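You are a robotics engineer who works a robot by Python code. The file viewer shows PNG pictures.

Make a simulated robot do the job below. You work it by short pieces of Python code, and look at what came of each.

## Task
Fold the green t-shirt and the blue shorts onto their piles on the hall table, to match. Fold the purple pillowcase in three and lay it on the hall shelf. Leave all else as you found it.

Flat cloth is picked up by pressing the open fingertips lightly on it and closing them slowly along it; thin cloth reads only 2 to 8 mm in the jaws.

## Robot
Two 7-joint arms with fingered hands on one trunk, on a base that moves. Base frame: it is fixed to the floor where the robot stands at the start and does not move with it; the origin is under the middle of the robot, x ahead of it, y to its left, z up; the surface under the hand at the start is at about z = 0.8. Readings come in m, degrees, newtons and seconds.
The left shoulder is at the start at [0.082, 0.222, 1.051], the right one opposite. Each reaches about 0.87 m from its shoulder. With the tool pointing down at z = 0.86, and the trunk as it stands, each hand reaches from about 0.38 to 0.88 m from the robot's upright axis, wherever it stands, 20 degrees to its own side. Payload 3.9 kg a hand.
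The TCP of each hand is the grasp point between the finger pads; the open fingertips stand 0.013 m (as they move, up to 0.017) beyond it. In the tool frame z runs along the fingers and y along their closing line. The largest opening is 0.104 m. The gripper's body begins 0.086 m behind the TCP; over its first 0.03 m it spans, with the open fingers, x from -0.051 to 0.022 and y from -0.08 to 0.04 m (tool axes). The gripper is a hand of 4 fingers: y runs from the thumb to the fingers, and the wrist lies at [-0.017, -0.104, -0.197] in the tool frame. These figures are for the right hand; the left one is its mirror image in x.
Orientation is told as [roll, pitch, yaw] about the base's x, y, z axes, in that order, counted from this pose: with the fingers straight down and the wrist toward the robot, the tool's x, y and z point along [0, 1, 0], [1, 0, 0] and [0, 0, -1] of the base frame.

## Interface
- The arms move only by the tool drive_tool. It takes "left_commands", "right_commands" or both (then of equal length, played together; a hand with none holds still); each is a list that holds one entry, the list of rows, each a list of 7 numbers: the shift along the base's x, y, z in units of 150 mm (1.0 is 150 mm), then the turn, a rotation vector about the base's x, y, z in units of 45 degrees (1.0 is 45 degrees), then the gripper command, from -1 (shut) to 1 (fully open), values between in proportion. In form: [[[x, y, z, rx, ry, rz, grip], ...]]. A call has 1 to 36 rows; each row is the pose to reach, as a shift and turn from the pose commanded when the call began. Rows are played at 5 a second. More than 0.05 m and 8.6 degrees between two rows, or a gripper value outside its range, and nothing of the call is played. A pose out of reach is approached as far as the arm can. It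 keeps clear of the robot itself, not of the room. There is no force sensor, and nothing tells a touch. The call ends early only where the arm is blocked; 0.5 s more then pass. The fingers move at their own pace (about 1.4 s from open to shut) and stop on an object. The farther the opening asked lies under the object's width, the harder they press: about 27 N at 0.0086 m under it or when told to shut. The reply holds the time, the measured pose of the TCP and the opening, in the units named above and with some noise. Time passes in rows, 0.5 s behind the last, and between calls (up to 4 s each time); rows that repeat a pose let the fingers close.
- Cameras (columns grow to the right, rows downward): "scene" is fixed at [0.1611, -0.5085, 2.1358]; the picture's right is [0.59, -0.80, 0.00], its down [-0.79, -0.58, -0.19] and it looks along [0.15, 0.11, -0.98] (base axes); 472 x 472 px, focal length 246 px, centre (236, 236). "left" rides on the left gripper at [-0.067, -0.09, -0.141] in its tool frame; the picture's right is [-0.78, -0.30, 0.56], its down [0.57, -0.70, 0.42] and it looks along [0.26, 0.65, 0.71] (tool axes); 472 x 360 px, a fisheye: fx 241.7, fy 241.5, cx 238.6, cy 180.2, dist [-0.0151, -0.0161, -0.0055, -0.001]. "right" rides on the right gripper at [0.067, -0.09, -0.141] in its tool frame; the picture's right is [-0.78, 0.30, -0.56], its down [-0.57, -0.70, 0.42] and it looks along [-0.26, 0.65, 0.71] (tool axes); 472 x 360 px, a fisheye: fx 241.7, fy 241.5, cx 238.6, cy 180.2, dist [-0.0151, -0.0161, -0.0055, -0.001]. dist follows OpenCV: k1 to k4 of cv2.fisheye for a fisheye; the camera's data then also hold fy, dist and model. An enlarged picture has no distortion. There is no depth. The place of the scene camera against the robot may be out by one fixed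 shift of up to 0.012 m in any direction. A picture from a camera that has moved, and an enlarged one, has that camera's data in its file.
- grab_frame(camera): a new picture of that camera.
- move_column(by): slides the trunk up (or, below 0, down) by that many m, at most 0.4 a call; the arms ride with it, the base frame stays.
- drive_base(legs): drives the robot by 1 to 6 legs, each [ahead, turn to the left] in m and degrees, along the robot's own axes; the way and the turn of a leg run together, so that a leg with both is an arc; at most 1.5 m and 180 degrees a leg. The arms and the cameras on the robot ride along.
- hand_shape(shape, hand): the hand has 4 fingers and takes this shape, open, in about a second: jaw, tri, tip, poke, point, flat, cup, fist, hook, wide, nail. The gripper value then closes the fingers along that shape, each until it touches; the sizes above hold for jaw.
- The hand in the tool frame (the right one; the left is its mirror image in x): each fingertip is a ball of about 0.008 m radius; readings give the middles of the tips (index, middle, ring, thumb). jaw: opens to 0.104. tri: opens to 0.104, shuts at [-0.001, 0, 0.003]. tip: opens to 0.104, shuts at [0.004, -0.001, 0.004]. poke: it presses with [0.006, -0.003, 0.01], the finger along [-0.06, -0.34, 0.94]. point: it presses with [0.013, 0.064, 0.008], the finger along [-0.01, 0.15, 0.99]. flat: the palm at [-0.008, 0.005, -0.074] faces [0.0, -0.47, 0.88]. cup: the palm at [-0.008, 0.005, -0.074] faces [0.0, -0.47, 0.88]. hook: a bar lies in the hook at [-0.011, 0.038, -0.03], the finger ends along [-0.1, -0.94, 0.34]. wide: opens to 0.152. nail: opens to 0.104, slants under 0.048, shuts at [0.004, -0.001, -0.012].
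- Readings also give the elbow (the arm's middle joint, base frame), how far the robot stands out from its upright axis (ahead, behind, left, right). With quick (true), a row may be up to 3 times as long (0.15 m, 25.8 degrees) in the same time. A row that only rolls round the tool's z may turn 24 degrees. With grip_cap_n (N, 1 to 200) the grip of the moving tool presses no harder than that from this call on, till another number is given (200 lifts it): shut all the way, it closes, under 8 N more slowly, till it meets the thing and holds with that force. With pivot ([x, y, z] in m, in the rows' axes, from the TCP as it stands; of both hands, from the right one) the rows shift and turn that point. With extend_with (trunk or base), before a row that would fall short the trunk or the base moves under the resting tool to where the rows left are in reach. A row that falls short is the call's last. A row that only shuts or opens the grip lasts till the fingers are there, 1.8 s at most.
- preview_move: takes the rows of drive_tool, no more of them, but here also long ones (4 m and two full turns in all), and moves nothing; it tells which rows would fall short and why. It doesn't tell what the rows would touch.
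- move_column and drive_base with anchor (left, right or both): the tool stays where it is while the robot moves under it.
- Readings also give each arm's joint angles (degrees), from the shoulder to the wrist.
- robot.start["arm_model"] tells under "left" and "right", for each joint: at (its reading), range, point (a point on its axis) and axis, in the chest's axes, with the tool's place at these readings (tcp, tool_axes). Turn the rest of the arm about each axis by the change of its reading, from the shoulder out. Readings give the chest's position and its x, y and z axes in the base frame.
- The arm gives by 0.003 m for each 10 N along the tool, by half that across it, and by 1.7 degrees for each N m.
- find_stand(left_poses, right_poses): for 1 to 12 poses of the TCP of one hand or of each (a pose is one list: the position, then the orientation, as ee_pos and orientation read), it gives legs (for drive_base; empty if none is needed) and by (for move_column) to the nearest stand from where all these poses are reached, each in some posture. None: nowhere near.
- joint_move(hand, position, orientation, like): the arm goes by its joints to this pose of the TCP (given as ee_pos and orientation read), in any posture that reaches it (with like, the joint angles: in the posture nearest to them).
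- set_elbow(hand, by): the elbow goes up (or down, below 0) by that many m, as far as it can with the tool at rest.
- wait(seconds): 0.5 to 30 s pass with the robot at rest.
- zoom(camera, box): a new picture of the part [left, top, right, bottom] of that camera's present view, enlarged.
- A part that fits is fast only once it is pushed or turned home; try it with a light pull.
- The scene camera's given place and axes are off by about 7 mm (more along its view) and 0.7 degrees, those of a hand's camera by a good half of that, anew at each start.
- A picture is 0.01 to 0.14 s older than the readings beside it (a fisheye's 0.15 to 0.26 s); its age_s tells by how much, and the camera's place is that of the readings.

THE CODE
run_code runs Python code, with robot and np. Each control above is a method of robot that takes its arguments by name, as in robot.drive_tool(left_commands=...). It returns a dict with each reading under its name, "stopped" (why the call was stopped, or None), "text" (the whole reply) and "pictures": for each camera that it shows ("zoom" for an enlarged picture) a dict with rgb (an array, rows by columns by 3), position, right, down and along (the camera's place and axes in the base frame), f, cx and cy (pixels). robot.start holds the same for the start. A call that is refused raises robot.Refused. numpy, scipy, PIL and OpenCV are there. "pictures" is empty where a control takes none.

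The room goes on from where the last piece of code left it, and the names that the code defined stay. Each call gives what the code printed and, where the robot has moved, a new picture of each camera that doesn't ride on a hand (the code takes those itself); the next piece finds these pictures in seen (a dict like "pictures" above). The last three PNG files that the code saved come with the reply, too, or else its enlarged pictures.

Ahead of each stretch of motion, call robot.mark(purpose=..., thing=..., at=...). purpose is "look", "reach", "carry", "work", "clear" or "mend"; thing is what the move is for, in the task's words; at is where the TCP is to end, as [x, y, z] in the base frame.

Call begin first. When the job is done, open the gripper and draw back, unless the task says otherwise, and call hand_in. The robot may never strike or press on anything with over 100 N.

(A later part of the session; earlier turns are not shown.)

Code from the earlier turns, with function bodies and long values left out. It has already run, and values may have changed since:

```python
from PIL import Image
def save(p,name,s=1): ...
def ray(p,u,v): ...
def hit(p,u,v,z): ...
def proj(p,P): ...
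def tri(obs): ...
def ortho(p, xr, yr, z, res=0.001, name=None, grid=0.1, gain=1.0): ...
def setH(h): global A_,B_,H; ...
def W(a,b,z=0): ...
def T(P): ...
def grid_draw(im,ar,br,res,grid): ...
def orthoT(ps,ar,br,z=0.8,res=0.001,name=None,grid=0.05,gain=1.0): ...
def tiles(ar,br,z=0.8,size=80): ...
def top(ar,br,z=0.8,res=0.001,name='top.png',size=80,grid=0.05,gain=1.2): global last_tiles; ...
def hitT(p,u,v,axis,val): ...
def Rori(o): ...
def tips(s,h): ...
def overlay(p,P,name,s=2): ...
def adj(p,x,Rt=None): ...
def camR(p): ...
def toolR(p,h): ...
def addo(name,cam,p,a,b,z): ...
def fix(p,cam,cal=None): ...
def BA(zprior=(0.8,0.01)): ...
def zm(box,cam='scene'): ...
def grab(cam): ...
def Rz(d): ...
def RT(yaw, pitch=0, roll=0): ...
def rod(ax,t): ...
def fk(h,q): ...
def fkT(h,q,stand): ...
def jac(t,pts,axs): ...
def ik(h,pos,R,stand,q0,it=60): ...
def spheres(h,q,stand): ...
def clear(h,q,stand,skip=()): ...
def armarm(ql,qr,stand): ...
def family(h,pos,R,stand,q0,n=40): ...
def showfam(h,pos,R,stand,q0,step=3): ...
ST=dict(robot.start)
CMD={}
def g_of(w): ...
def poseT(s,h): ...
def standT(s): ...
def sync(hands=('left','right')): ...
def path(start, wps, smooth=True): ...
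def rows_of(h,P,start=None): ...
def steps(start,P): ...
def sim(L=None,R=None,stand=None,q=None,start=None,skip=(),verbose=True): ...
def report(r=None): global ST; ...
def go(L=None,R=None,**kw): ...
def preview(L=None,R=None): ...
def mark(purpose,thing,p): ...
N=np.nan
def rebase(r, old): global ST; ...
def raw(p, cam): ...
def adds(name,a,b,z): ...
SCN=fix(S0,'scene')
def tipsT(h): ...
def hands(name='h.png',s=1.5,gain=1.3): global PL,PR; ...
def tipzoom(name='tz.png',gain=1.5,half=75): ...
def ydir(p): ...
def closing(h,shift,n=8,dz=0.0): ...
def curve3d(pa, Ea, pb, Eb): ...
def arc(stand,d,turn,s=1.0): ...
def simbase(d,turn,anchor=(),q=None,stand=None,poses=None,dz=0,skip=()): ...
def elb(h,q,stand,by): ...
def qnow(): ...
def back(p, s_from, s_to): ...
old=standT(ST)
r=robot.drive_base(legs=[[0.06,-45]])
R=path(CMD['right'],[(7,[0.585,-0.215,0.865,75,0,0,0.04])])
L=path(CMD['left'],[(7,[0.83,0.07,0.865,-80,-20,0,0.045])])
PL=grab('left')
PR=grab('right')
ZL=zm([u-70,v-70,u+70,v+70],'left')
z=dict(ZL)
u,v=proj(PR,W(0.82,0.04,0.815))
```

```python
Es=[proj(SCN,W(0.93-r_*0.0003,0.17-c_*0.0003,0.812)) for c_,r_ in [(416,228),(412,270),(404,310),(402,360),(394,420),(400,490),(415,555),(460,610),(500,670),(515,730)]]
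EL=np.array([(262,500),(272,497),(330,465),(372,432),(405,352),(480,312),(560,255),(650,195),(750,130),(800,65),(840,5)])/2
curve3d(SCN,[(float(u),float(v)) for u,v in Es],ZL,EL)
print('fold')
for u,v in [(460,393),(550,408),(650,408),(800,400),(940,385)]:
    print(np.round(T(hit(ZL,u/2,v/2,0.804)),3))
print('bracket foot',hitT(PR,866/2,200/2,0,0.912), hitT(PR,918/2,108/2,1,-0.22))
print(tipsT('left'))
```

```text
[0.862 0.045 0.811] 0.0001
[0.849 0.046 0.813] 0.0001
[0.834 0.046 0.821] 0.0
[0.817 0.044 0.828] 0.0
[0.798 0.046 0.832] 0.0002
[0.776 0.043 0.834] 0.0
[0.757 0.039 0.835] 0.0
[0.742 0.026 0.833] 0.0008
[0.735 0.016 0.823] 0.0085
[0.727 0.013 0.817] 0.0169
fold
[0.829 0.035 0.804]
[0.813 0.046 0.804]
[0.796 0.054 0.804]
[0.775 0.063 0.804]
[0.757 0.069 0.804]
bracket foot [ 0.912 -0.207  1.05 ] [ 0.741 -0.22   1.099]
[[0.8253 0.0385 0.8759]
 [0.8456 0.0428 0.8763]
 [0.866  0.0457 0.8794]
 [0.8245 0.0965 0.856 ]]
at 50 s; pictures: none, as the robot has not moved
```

```python
def resync(hs=('left','right')):
    # free air only: take the measured place as the commanded one
    for h in hs: CMD[h][:3]=poseT(ST,h)[:3]
resync()
mark('mend','green t-shirt',[0.818,0.033,0.83])
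L=path(CMD['left'],[(5,[0.818,0.066,0.834,-85,-42,0,0.022]),(4,[0.818,0.034,0.830,-85,-42,0,0.022])])
sim(L,None); go(L,None); print(tipsT('left'))
z=zm([190,165,320,295],'left'); z['rgb']=np.clip(z['rgb']*1.6,0,255); save(z,'zl.png',1.6)
u,v=proj(PR,W(0.82,0.04,0.82)); z=zm([u-35,v-35,u+35,v+35],'right'); z['rgb']=np.clip(z['rgb']*1.6,0,255); save(z,'zr.png',1.5)
```

```text
left n 9 step (0.011, 6.7) err 0.0001 clear (0.035, 'hand-fwall', 0) marg (36, 'j5', 4) q [ 38  40 -23  59 127 -64 -86] elb [0.49 0.34 0.99]
  arm-arm (0.306, 'fing-fing', 8)
t 52.3 stand [  0.128   0.046 -15.416   1.152]
  left [0.8194 0.0351 0.8288] [-85.2 -41.7   0.8] dev [ 1.4  1.1 -1.2] w 0.0216 q [ 38  39 -22  59 126 -64 -87] elb [0.49 0.34 0.99] (0.045, 'hand-fwall')
  right [ 0.6018 -0.2688  0.874 ] [45.   0.1 -0.3] dev [ 0.3 -0.1 -0.1] w 0.0405 q [ 19  35 -11 114  61 -86 -25] elb [ 0.21 -0.37  0.93] (0.043, 'fore-handle')
[[0.8128 0.0201 0.8373]
 [0.8316 0.0213 0.8376]
 [0.8526 0.0267 0.838 ]
 [0.8191 0.0432 0.8208]]
at 53 s; pictures: scene, zl.png, zr.png
```

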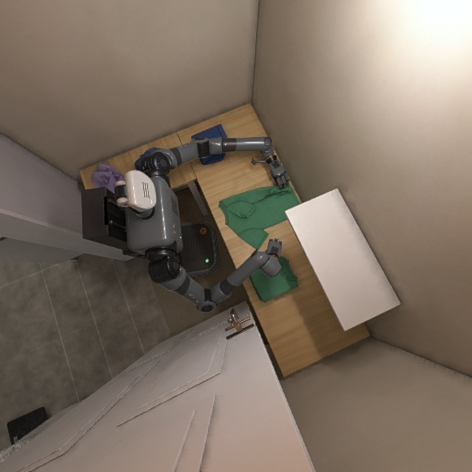

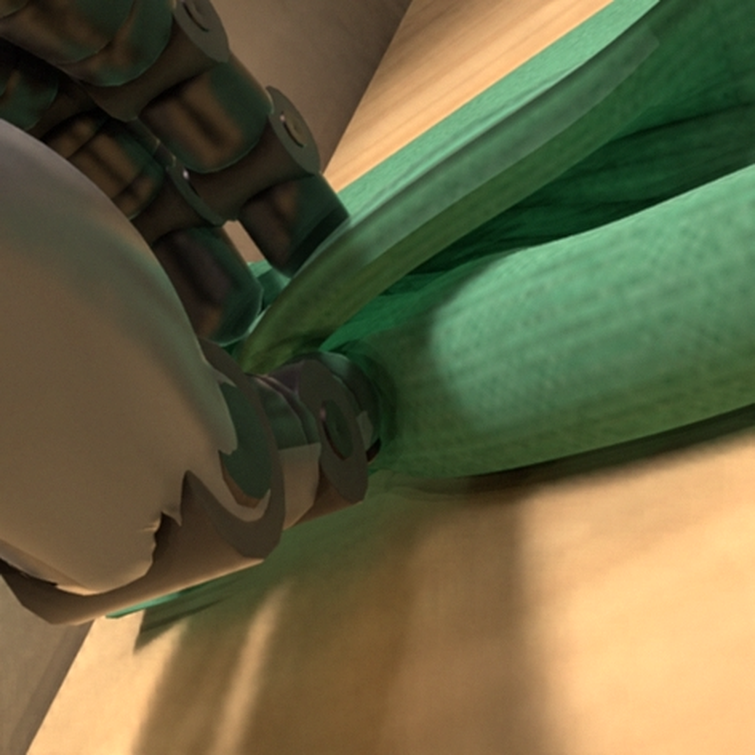

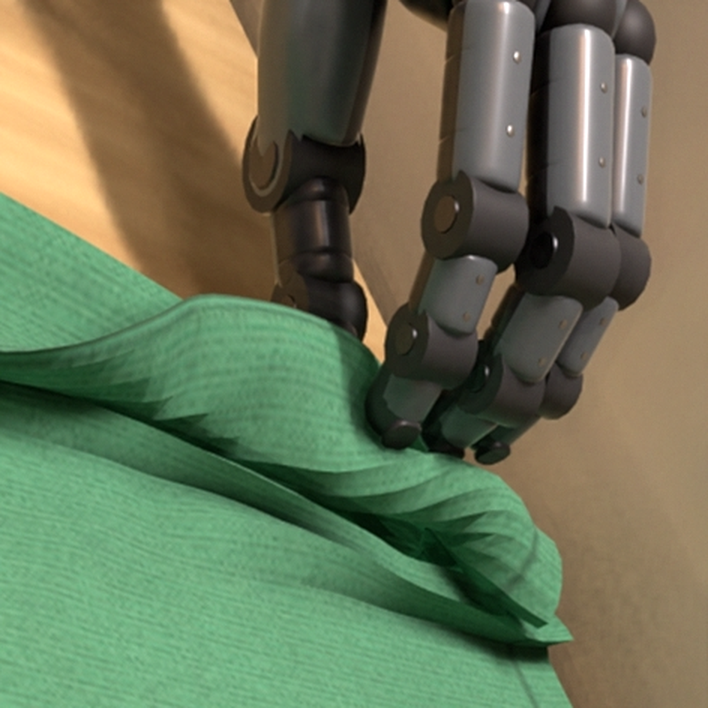

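```python
c=CMD['left']
L=path(c,[(4,[0.818,0.032,0.832,N,N,N,0]),(2,[N]*7),(5,[0.822,0.075,0.852,-85,-38,0,0])])
go(L,None)
z=zm([170,145,340,315],'left'); z['rgb']=np.clip(z['rgb']*1.6,0,255); save(z,'zl.png',1.6)
u,v=proj(PR,W(0.82,0.06,0.83)); z=zm([u-45,v-45,u+45,v+45],'right'); z['rgb']=np.clip(z['rgb']*1.6,0,255); save(z,'zr.png',1.5)
```

```text
t 55.7 stand [  0.128   0.046 -15.416   1.152]
  left [0.8212 0.0758 0.8506] [-85.5 -38.    0.5] dev [-0.8  0.8 -1.4] w 0.0047 q [ 38  46 -24  63 126 -65 -82] elb [0.49 0.36 1.01] (0.041, 'hand-fwall')
  right [ 0.6018 -0.2688  0.874 ] [45.   0.1 -0.3] dev [ 0.3 -0.1 -0.1] w 0.0405 q [ 19  35 -11 114  61 -86 -25] elb [ 0.21 -0.37  0.93] (0.043, 'fore-handle')
at 57 s; pictures: scene, zl.png, zr.png
```

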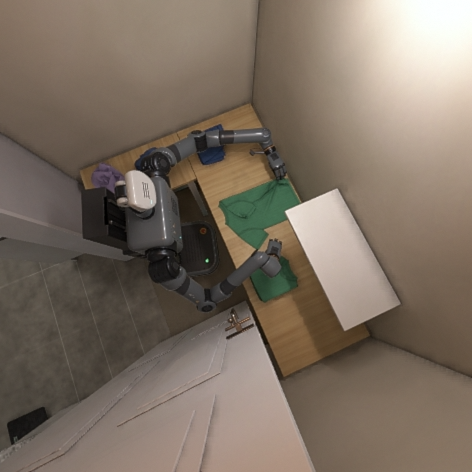

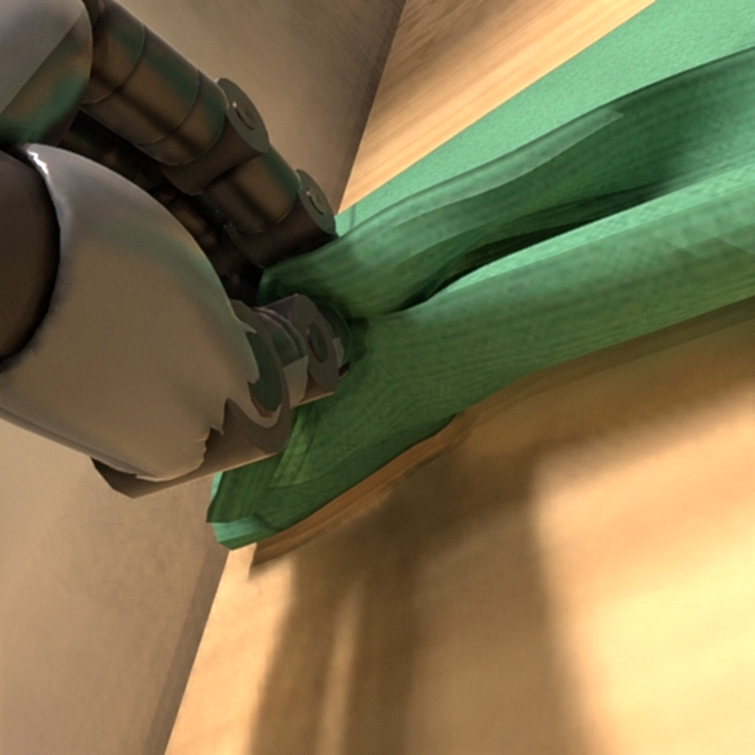

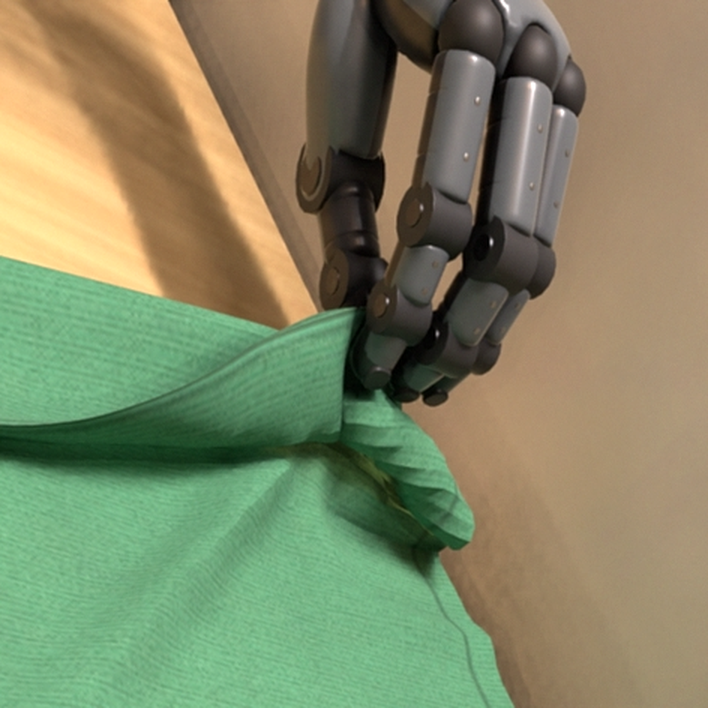

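```python
im=top((0.64,0.93),(-0.17,0.17),0.815,0.00035,'top.png',size=60,gain=1.6)
z=zm([215,205,295,285],'left'); z['rgb']=np.clip(z['rgb']*2.0,0,255); save(z,'zl.png',1.6)
print(tipsT('left'))
```

```text
[[0.8142 0.0654 0.8541]
 [0.8332 0.0674 0.854 ]
 [0.8514 0.0738 0.8534]
 [0.8211 0.0783 0.8488]]
at 64 s; pictures: top.png, zl.png
```

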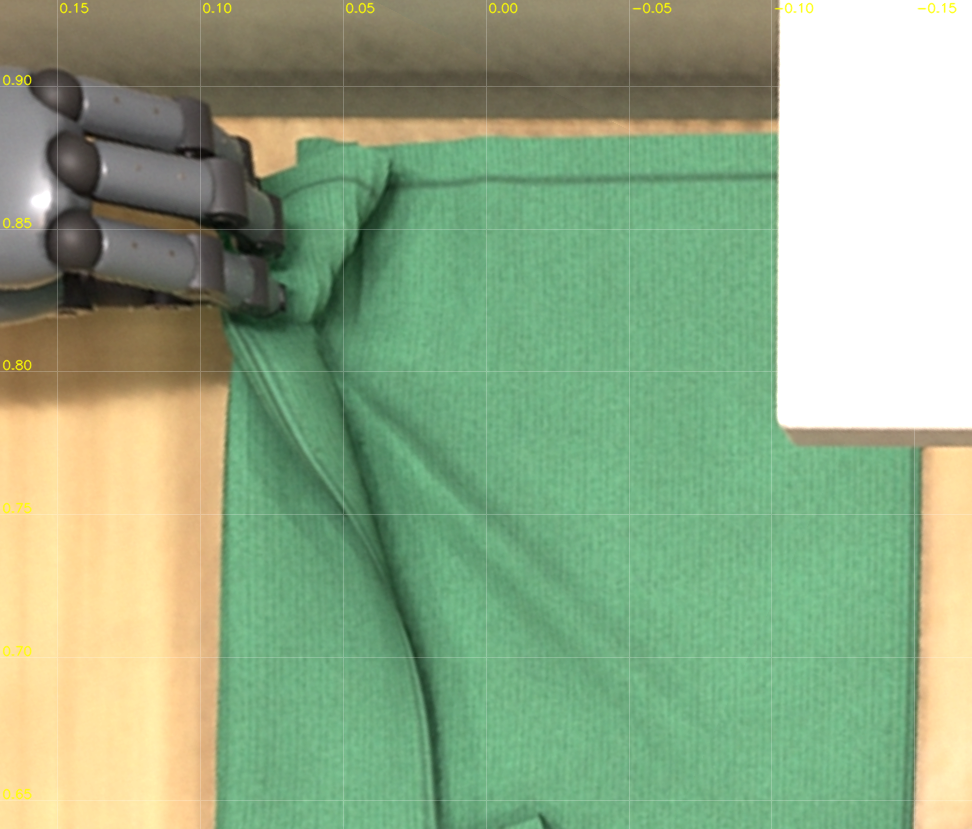

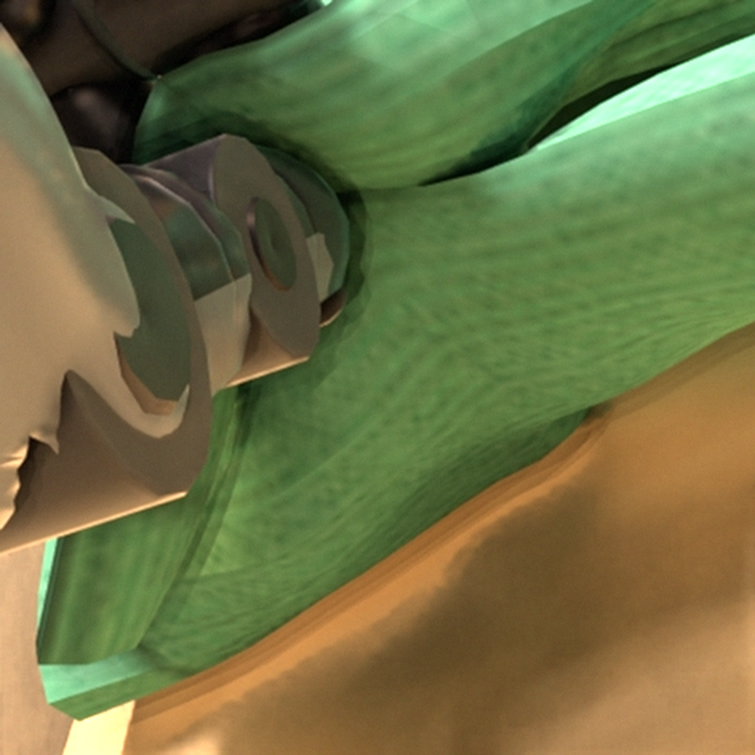

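```python
c=CMD['left']
L=path(c,[(3,[0.822,0.082,0.842,N,N,N,0]),(4,[0.822,0.082,0.841,N,N,N,0.02]),(2,[N]*7)])
go(L,None); print(tipsT('left'))
z=zm([190,165,320,295],'left'); z['rgb']=np.clip(z['rgb']*1.8,0,255); save(z,'zl.png',1.6)
u,v=proj(PR,W(0.82,0.06,0.83)); z=zm([u-35,v-35,u+35,v+35],'right'); z['rgb']=np.clip(z['rgb']*1.6,0,255); save(z,'zr.png',1.5)
```

```text
t 70.9 stand [  0.128   0.046 -15.416   1.152]
  left [0.8222 0.0816 0.8403] [-85.5 -38.    0.5] dev [ 0.2 -0.4 -0.7] w 0.0206 q [ 37  45 -23  60 126 -66 -84] elb [0.49 0.36 1.01] (0.041, 'hand-fwall')
  right [ 0.6018 -0.2687  0.8741] [45.   0.1 -0.3] dev [0.2 0.  0. ] w 0.0405 q [ 19  35 -11 114  61 -86 -25] elb [ 0.21 -0.37  0.93] (0.043, 'fore-handle')
[[0.8157 0.0642 0.8482]
 [0.8346 0.0662 0.8479]
 [0.8542 0.0695 0.8507]
 [0.8213 0.0947 0.8269]]
at 71 s; pictures: scene, zl.png, zr.png
```

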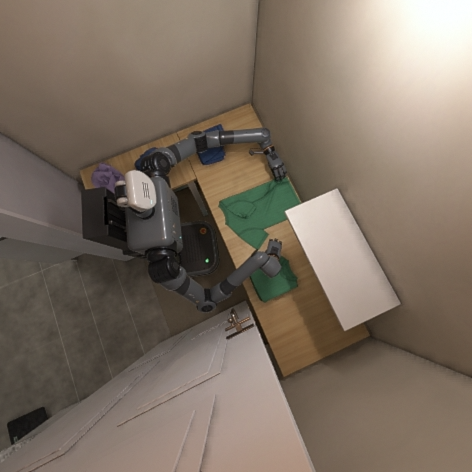

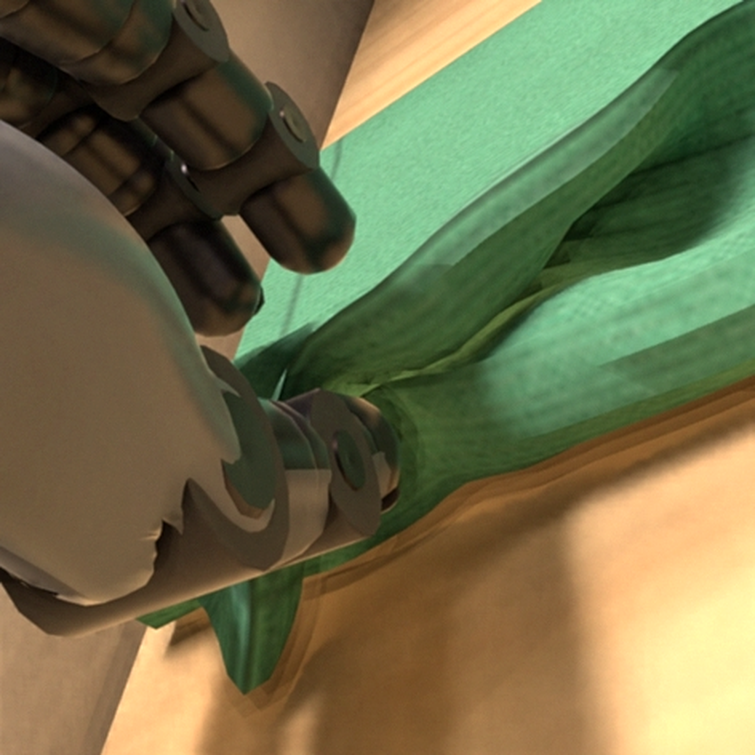

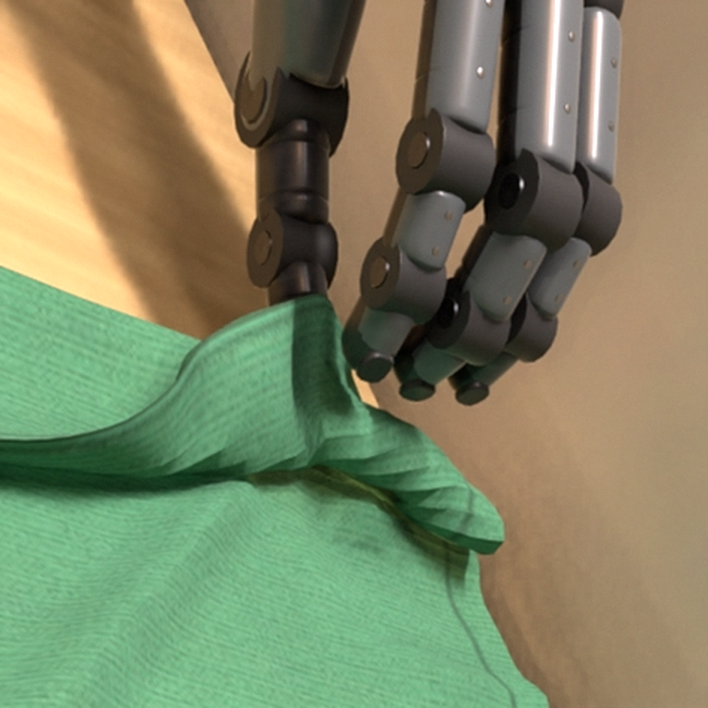

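```python
z=zm([235,195,300,260],'left'); z['rgb']=np.clip(z['rgb']*2.2,0,255); save(z,'zl.png',2)
u,v=proj(PR,W(0.83,0.06,0.82)); z=zm([u-20,v-20,u+20,v+20],'right'); z['rgb']=np.clip(z['rgb']*1.8,0,255); save(z,'zr.png',1.5)
im=top((0.72,0.91),(-0.03,0.16),0.82,0.00025,'top.png',size=60,gain=1.6)
```

```text
at 71 s; pictures: zl.png, zr.png, top.png
```

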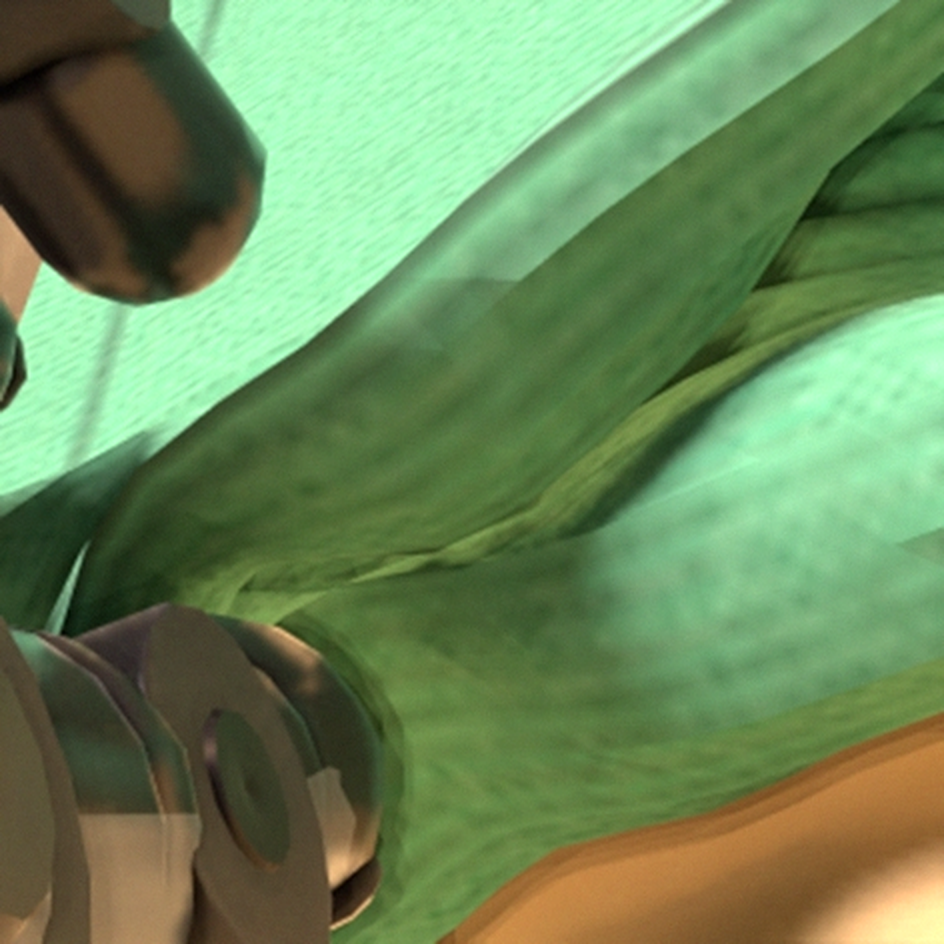

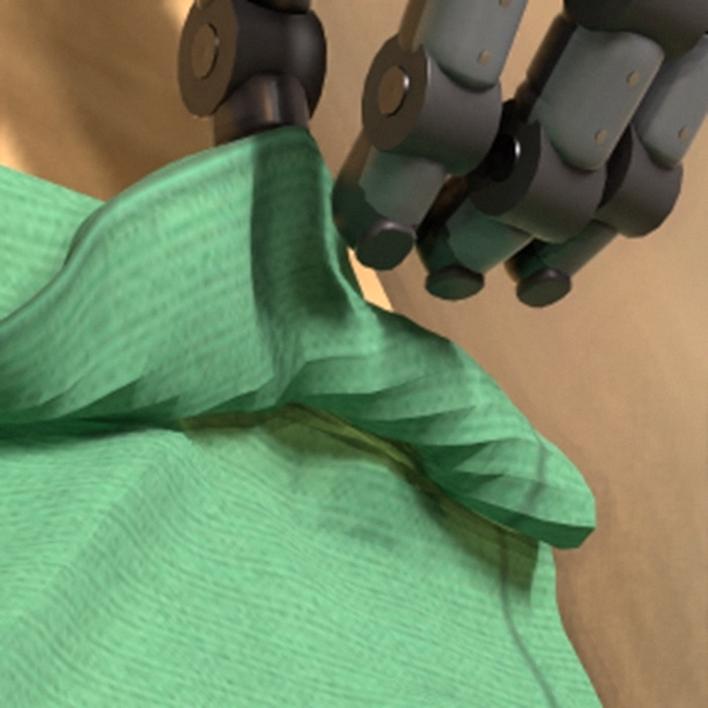

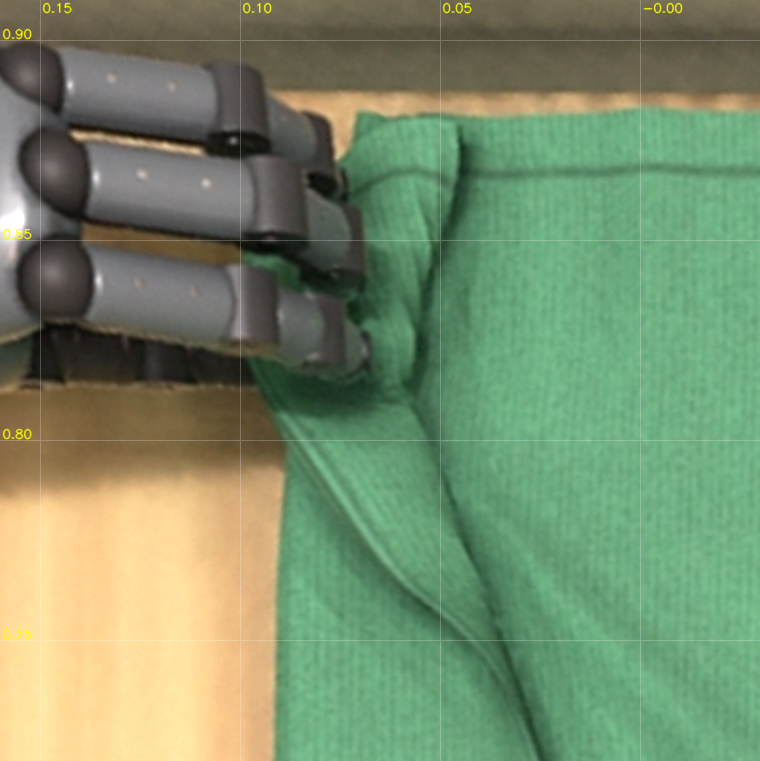

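```python
c=CMD['left']
L=path(c,[(4,[0.820,0.087,0.847,N,N,N,0]),(2,[N]*7),(4,[0.822,0.092,0.872,-85,-25,0,0])])
go(L,None); print(tipsT('left'))
z=zm([180,165,340,325],'left'); z['rgb']=np.clip(z['rgb']*1.8,0,255); save(z,'zl.png',1.6)
u,v=proj(PR,W(0.82,0.07,0.84)); z=zm([u-35,v-35,u+35,v+35],'right'); z['rgb']=np.clip(z['rgb']*1.6,0,255); save(z,'zr.png',1.5)
```

```text
t 73.2 stand [  0.128   0.046 -15.416   1.152]
  left [0.8211 0.0934 0.8709] [-85.3 -24.8   0.5] dev [-0.9  1.4 -1.1] w 0.0 q [ 41  54 -31  72 119 -62 -69] elb [0.49 0.39 1.05] (0.039, 'hand-fwall')
  right [ 0.6017 -0.2687  0.874 ] [45.   0.1 -0.3] dev [ 0.1 -0.  -0.1] w 0.0405 q [ 19  35 -11 114  61 -86 -25] elb [ 0.22 -0.37  0.93] (0.043, 'fore-handle')
[[0.8143 0.0859 0.8681]
 [0.8324 0.0902 0.8685]
 [0.8496 0.0961 0.8713]
 [0.8212 0.099  0.8648]]
at 74 s; pictures: scene, zl.png, zr.png
```

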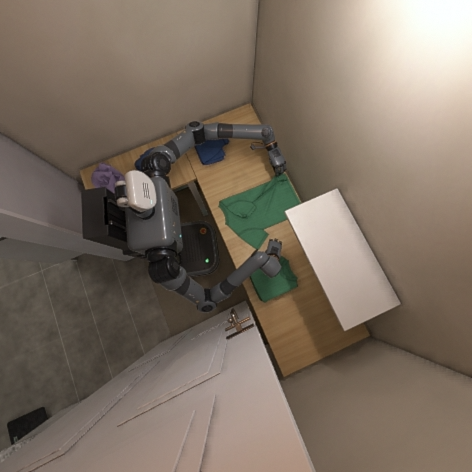

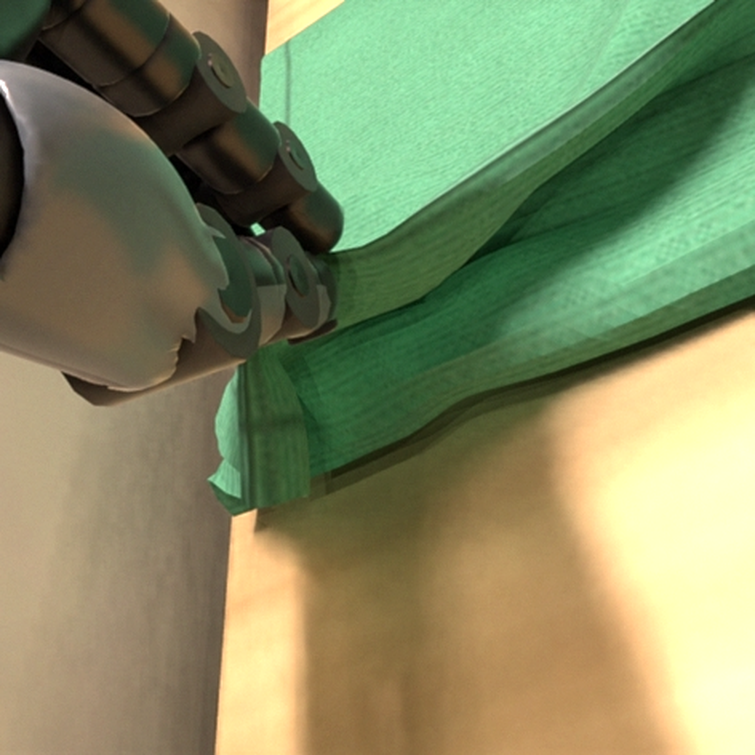

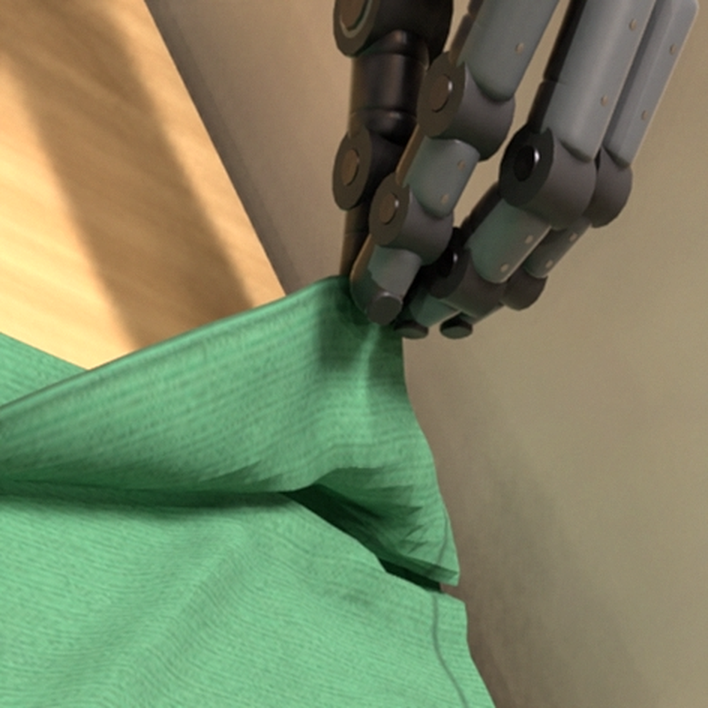

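```python
mark('work','green t-shirt',[0.826,0.04,0.83])
c=CMD['left']
L=path(c,[(4,[0.826,0.132,0.872,-87,-20,0,0]),(4,[0.826,0.095,0.88,-88,0,0,0]),(3,[0.826,0.058,0.864,-88,14,0,0]),(4,[0.826,0.038,0.832,-88,25,0,0])])
sim(L,None); go(L,None); print(tipsT('left'))
z=zm([160,145,340,325],'left'); z['rgb']=np.clip(z['rgb']*1.6,0,255); save(z,'zl.png',1.6)
u,v=proj(PR,W(0.82,0.05,0.83)); z=zm([u-40,v-40,u+40,v+40],'right'); z['rgb']=np.clip(z['rgb']*1.6,0,255); save(z,'zr.png',1.5)
im=top((0.38,0.95),(-0.3,0.4),0.806,0.001,'top.png')
```

```text
left n 15 step (0.015, 6.0) err 0.0002 clear (0.025, 'wrist-fwall', 12) marg (39, 'j6', 12) q [ 69  36 -63  59  85 -76 -39] elb [0.55 0.25 1.09]
  arm-arm (0.276, 'fing-fing', 14)
t 78.2 stand [  0.128   0.046 -15.416   1.153]
  left [0.8274 0.0402 0.8302] [-88.2  25.5   0. ] dev [ 1.4  2.2 -1.8] w 0.0 q [ 68  35 -63  58  83 -76 -40] elb [0.55 0.25 1.09] (0.024, 'wrist-fwall')
  right [ 0.6018 -0.2688  0.8741] [45.   0.1 -0.3] dev [ 0.3 -0.1  0. ] w 0.0405 q [ 19  35 -11 114  61 -86 -25] elb [ 0.21 -0.37  0.94] (0.043, 'fore-handle')
[[0.8201 0.0376 0.8231]
 [0.8385 0.0401 0.8261]
 [0.8561 0.0411 0.8306]
 [0.8286 0.0482 0.8309]]
at 78 s; pictures: scene, zl.png, zr.png, top.png
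```

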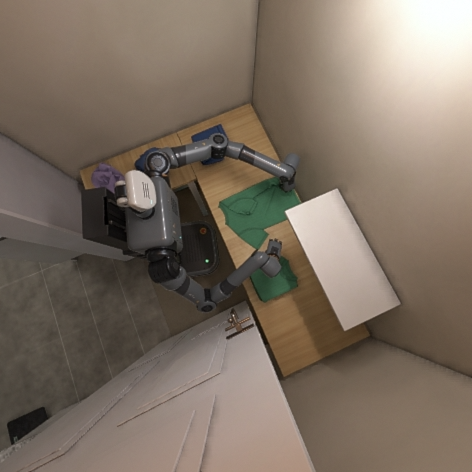

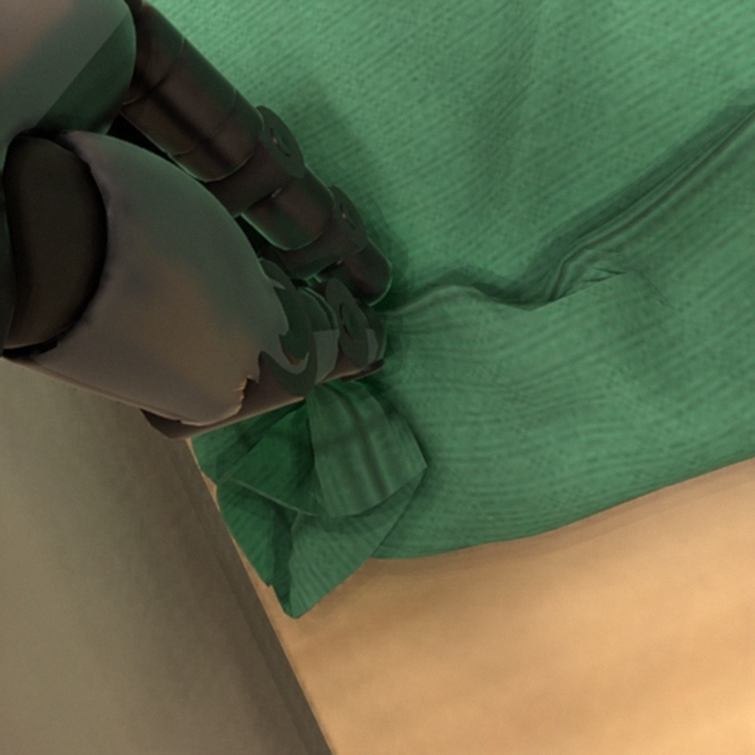

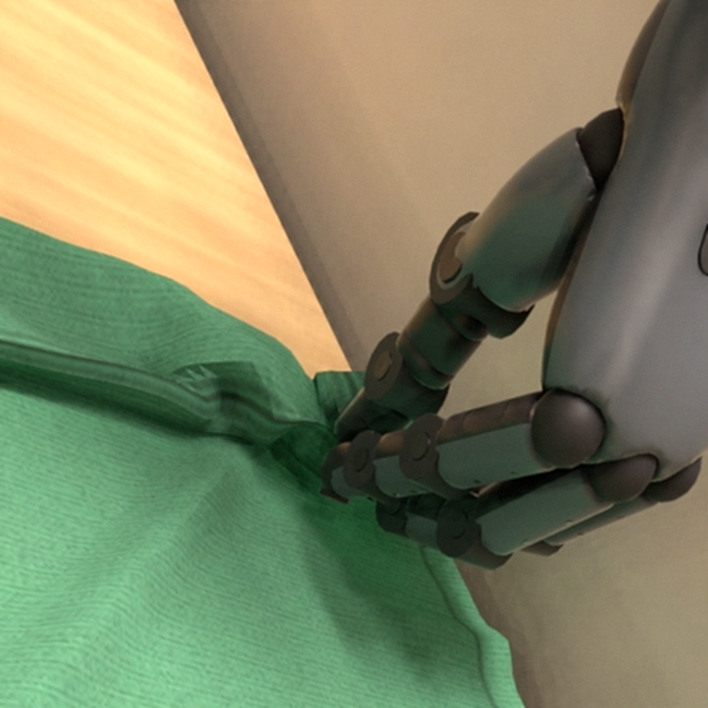

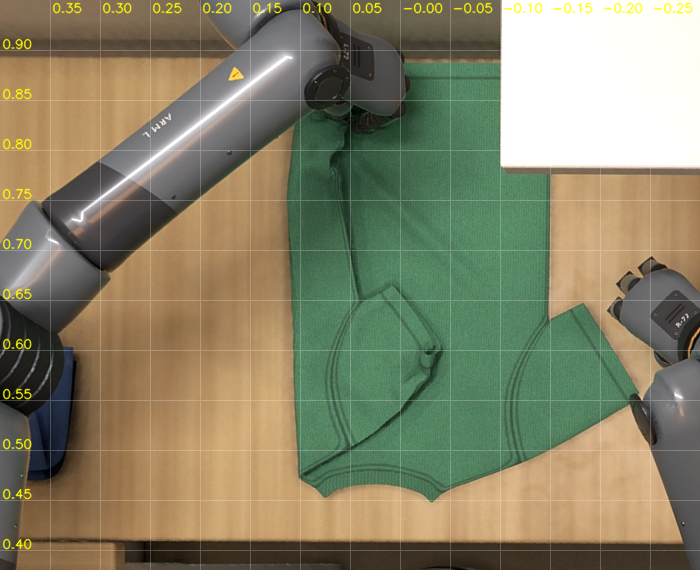

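```python
c=CMD['left']
L=path(c,[(5,[0.822,0.020,0.838,-112,25,0,0]),(4,[0.822,0.012,0.832,-112,25,0,0.03]),(4,[0.822,-0.02,0.84,-105,15,0,0.04])])
sim(L,None); 
L2=path(L[-1],[(6,[0.83,-0.09,0.87,-85,0,0,0.04])])
L=np.vstack([L,L2]); sim(L,None)
```

```text
left n 13 step (0.011, 7.1) err 0.0003 clear (0.016, 'wrist-fwall', 12) marg (34, 'j6', 3) q [ 71  28 -58  49  91 -77 -61] elb [0.55 0.21 1.1 ]
  arm-arm (0.229, 'fing-fing', 12)
  left n 19 step (0.018, 7.1) err 0.0003 clear (0.015, 'wrist-fwall', 13) marg (34, 'j6', 3) q [ 68  29 -53  56  91 -63 -40] elb [0.55 0.22 1.09]
  arm-arm (0.195, 'fing-fing', 18)
at 78 s; pictures: none, as the robot has not moved
```

```python
mark('clear','green t-shirt',L[-1])
go(L,None)
im=top((0.38,0.95),(-0.3,0.4),0.806,0.001,'top.png')
hands('h.png',1.5)
```

```text
t 82.3 stand [  0.128   0.046 -15.416   1.153]
  left [ 0.8291 -0.0881  0.8691] [-85.2   0.3   0.4] dev [-0.9  1.9 -0.9] w 0.0406 q [ 68  30 -53  56  91 -62 -40] elb [0.55 0.22 1.08] (0.029, 'hand-fwall')
  right [ 0.6018 -0.2689  0.874 ] [45.   0.1 -0.3] dev [ 0.2 -0.2 -0.1] w 0.0405 q [ 19  35 -11 114  61 -86 -25] elb [ 0.21 -0.37  0.94] (0.043, 'fore-handle')
at 82 s; pictures: scene, top.png, h.png
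```

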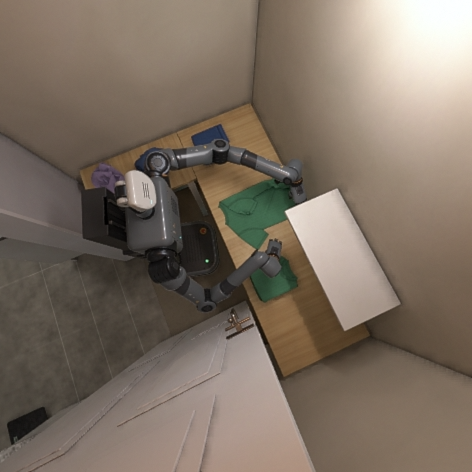

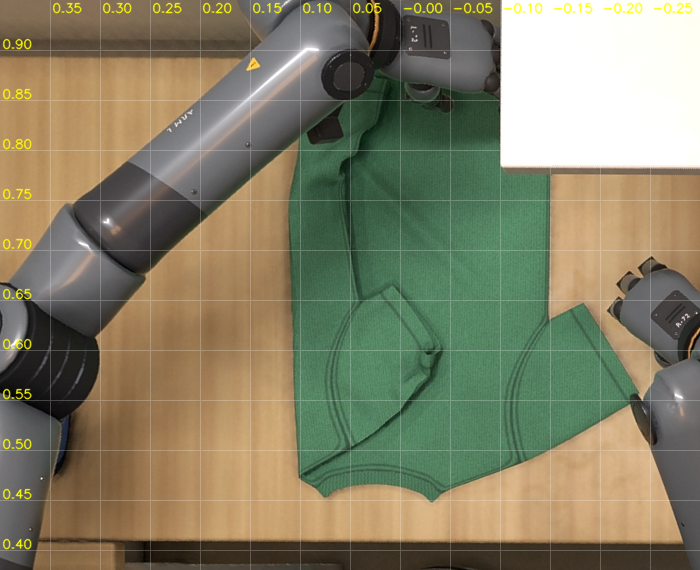

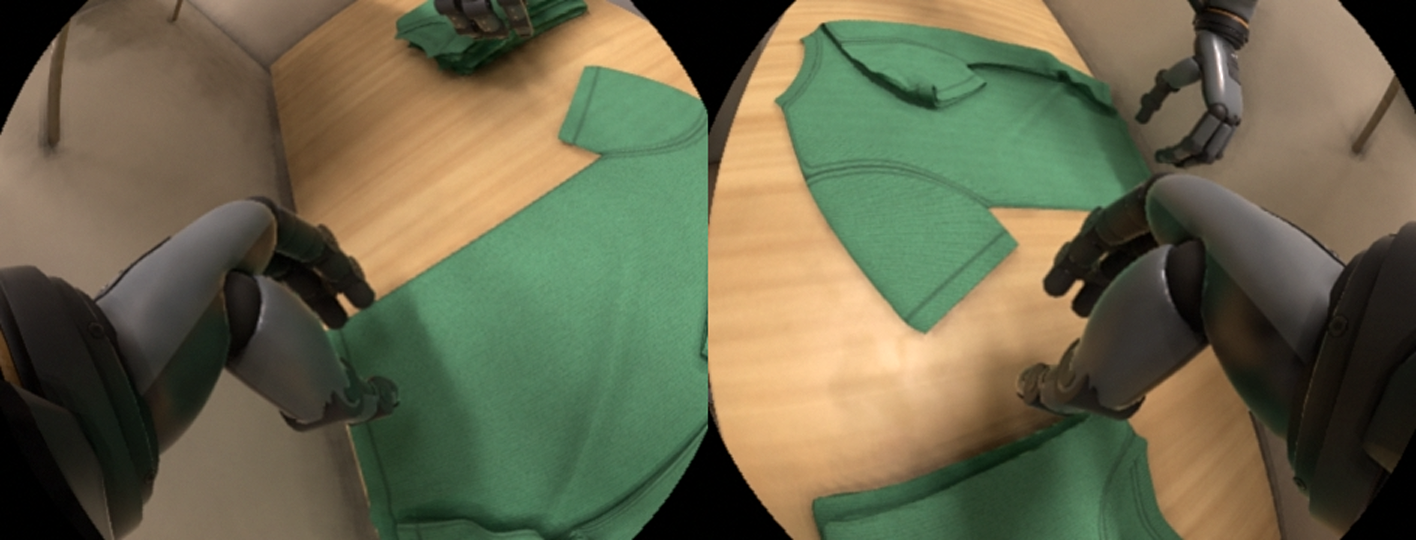

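```python
a=orthoT(PL,(0.5,0.95),(-0.3,0.1),0.803,0.0007,None,0.05,1.3)
b=orthoT(PR,(0.4,0.85),(-0.3,0.15),0.803,0.0007,None,0.05,1.3)
Image.fromarray(np.hstack([a[:min(len(a),len(b))],b[:min(len(a),len(b))]])).save('lr.png')
```

```text
at 82 s; pictures: lr.png
```

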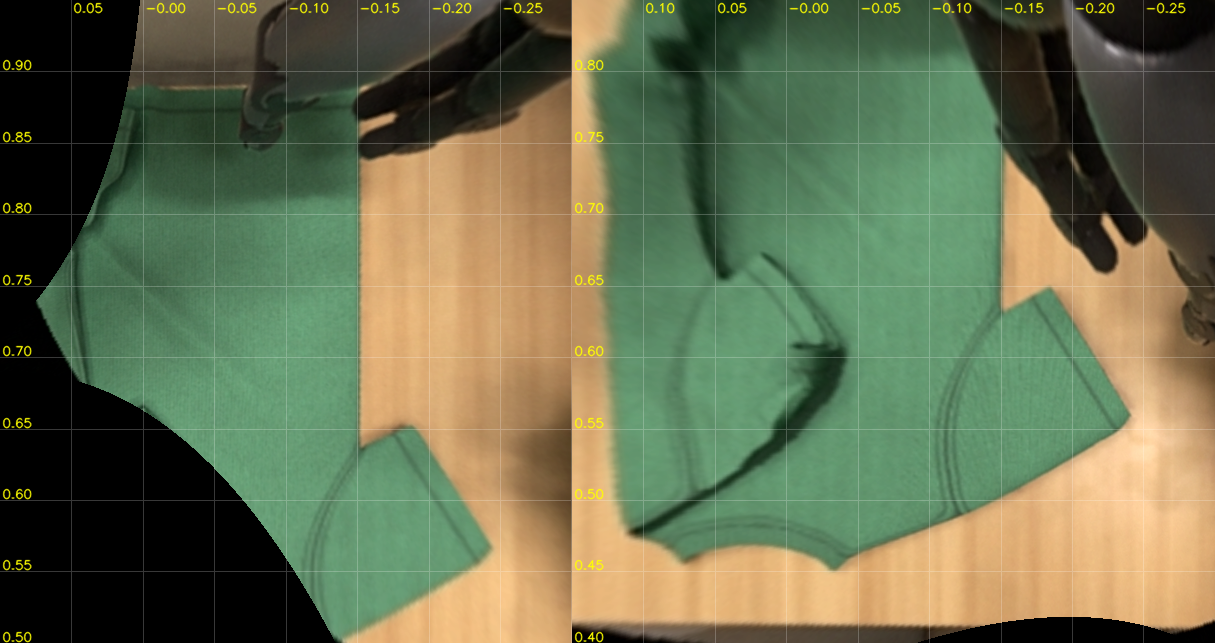

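```python
gL=np.array([0.843,-0.132,0.811,-85,0.5,0,0.04]); gR=np.array([0.562,-0.204,0.812,85,-2,0,0.035])
mark('reach','green t-shirt',gL)
up=np.array([0,0,0.012,0,0,0,0])
L=path(CMD['left'],[(7,gL+up),(3,gL)]); R=path(CMD['right'],[(7,gR+up),(3,gR)])
sim(L,R); go(L,R)
for h in CMD: print(tipsT(h))
tipzoom()
```

```text
left n 10 step (0.013, 0.1) err 0.0127 clear (0.018, 'hand-fwall', 4) marg (23, 'j4', 5) q [ 73  12 -51  28  91 -59 -53] elb [0.53 0.13 1.08]
  right n 10 step (0.019, 8.5) err 0.0002 clear (0.042, 'fore-handle', 0) marg (21, 'j6', 5) q [ 21  34 -20 108  77 -93 -58] elb [ 0.23 -0.36  0.93]
  arm-arm (0.184, 'fing-fing', 2)
  > left hand out of reach, approached as far as the arm can: row 6 (row 6: the arm is stretched; short by 0.006 m and 0.0 degrees)
t 84.0 stand [  0.128   0.046 -15.416   1.153]
  left [ 0.84   -0.1247  0.8327] [-85.3   0.6   0.4] dev [-3.   7.3 21.7] w 0.0406 q [ 77   9 -48  19  91 -62 -58] elb [0.53 0.11 1.1 ] (0.018, 'hand-fwall')
  right [ 0.5635 -0.2086  0.8318] [82.9 -1.7 -0.3] dev [ 1.5 -4.6 19.8] w 0.0367 q [ 21  35 -18 110  77 -93 -55] elb [ 0.22 -0.36  0.94] (0.042, 'upper-handle')
[[ 0.8327 -0.1531  0.8277]
 [ 0.853  -0.1512  0.8282]
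 [ 0.8748 -0.1502  0.8329]
 [ 0.8377 -0.0956  0.8302]]
[[ 0.5575 -0.1822  0.8286]
 [ 0.5767 -0.1853  0.8277]
 [ 0.5979 -0.1872  0.8329]
 [ 0.5593 -0.2355  0.8279]]
at 84 s; pictures: scene, tz.png
```

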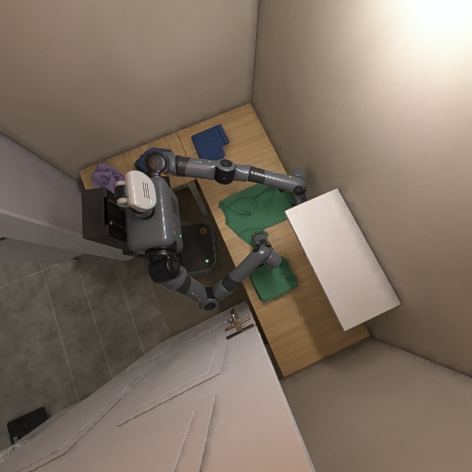

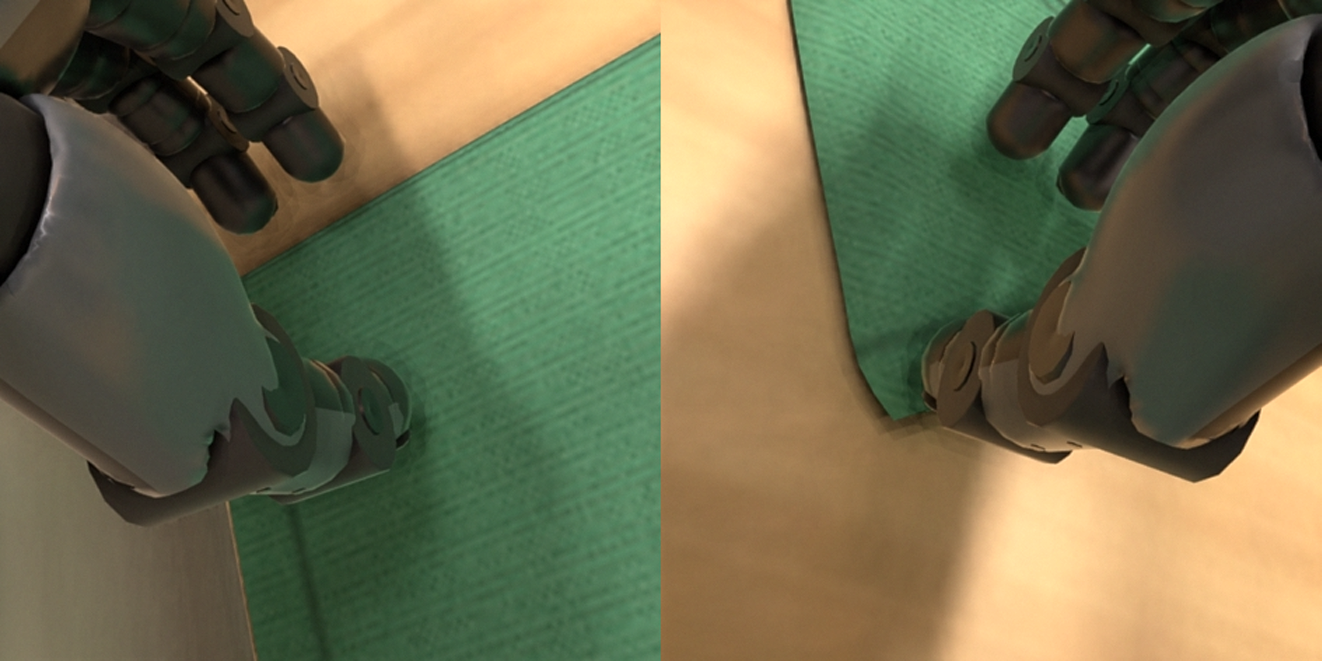

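```python
for h in CMD: CMD[h][:6]=poseT(ST,h)
def check(L=None,R=None,minc=0.006,skip=(),aa=0.005):
    stand=standT(ST); q=qnow(); n=len(L if L is not None else R); PP={'left':L,'right':R}; ok=True
    for i in range(n):
        for h in PP:
            if PP[h] is None: continue
            p=PP[h][i]; q[h],e=ik(h,p[:3],RT(*p[3:6]),stand,q[h])
            c=clear(h,q[h],stand,skip)
            if e>0.002 or c[0]<minc: print('NOT OK',h,i,e,c); return False
        c=armarm(q['left'],q['right'],stand)
        if c[0]<aa: print('NOT OK',i,c); return False
    return True
def run(L=None,R=None,minc=0.006,skip=(),aa=0.005,**kw):
    sim(L,R,skip=skip)
    if not check(L,R,minc,skip,aa): raise RuntimeError('plan not clear')
    return go(L,R,**kw)
gL=np.array([0.842,-0.135,0.8105,-68,0.5,0,0.04]); gR=np.array([0.562,-0.204,0.812,85,-2,0,0.035])
L=path(CMD['left'],[(3,gL+up*0.8),(3,gL)]); R=path(CMD['right'],[(3,gR+up*0.8),(3,gR)])
run(L,R)
for h in CMD: print(tipsT(h))
tipzoom()
```

```text
left n 6 step (0.007, 8.3) err 0.0086 clear (0.012, 'hand-fwall', 2) marg (3, 'j4', 0) q [  84    1 -119    5  161  -49  -49] elb [0.51 0.08 1.1 ]
  right n 6 step (0.005, 1.0) err 0.0000 clear (0.042, 'upper-handle', 0) marg (21, 'j6', 1) q [ 21  34 -20 108  77 -93 -58] elb [ 0.23 -0.36  0.93]
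  arm-arm (0.166, 'cam-fing', 3)
NOT OK left 1 0.00568532594199102 (0.014, 'hand-fwall')
Traceback (most recent call last):
  File "code49", line 20, in <module>
    run(L,R)
    ~~~^^^^^
  File "code49", line 16, in run
    if not check(L,R,minc,skip,aa): raise RuntimeError('plan not clear')
                                    ^^^^^^^^^^^^^^^^^^^^^^^^^^^^^^^^^^^^
RuntimeError: plan not clear
at 84 s; pictures: none, as the robot has not moved
```

```python
preview(L,R)
sd=standT(ST)
for yaw in(-68,-55):
  for dz in(0,-0.05):
    s=sd[:3]+(sd[3]+dz,)
    p=gL.copy(); p[3]=yaw
    q,e=ik('left',p[:3],RT(*p[3:6]),s,[68,30,-53,56,91,-62,-40],200)
    t,R_,pts,axs=fkT('left',q,s); print(yaw,dz,np.round(q),round(e,4),np.round(pts[1],3),np.round(pts[5],3),round(np.linalg.norm(pts[5]-pts[1]),3))
print(tipsT('left'))
```

```text
every row is in reach
left fingertips at the last pose, as now bent (base frame): [[0.656, -0.557, 0.807], [0.675, -0.56, 0.807], [0.696, -0.562, 0.81], [0.672, -0.502, 0.808]]
right fingertips at the last pose, as now bent (base frame): [[0.399, -0.427, 0.808], [0.415, -0.439, 0.808], [0.433, -0.45, 0.812], [0.376, -0.475, 0.807]]
-68 0 [ 68.  20. -60.  46.  81. -49. -22.] 0.0001 [0.272 0.234 1.162] [ 0.819 -0.033  1.008] 0.628
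-68 -0.05 [ 70.  24. -59.  54.  81. -53. -17.] 0.0 [0.272 0.233 1.112] [ 0.819 -0.033  1.008] 0.618
-55 0 [ 66.  24. -65.  56.  68. -46.   4.] 0.0001 [0.272 0.234 1.161] [ 0.797 -0.041  1.008] 0.612
-55 -0.05 [ 69.  27. -63.  62.  69. -50.   7.] 0.0002 [0.272 0.234 1.112] [ 0.797 -0.041  1.008] 0.601
[[ 0.8327 -0.1531  0.8277]
 [ 0.853  -0.1512  0.8282]
 [ 0.8748 -0.1502  0.8329]
 [ 0.8377 -0.0956  0.8302]]
at 84 s; pictures: scene
```

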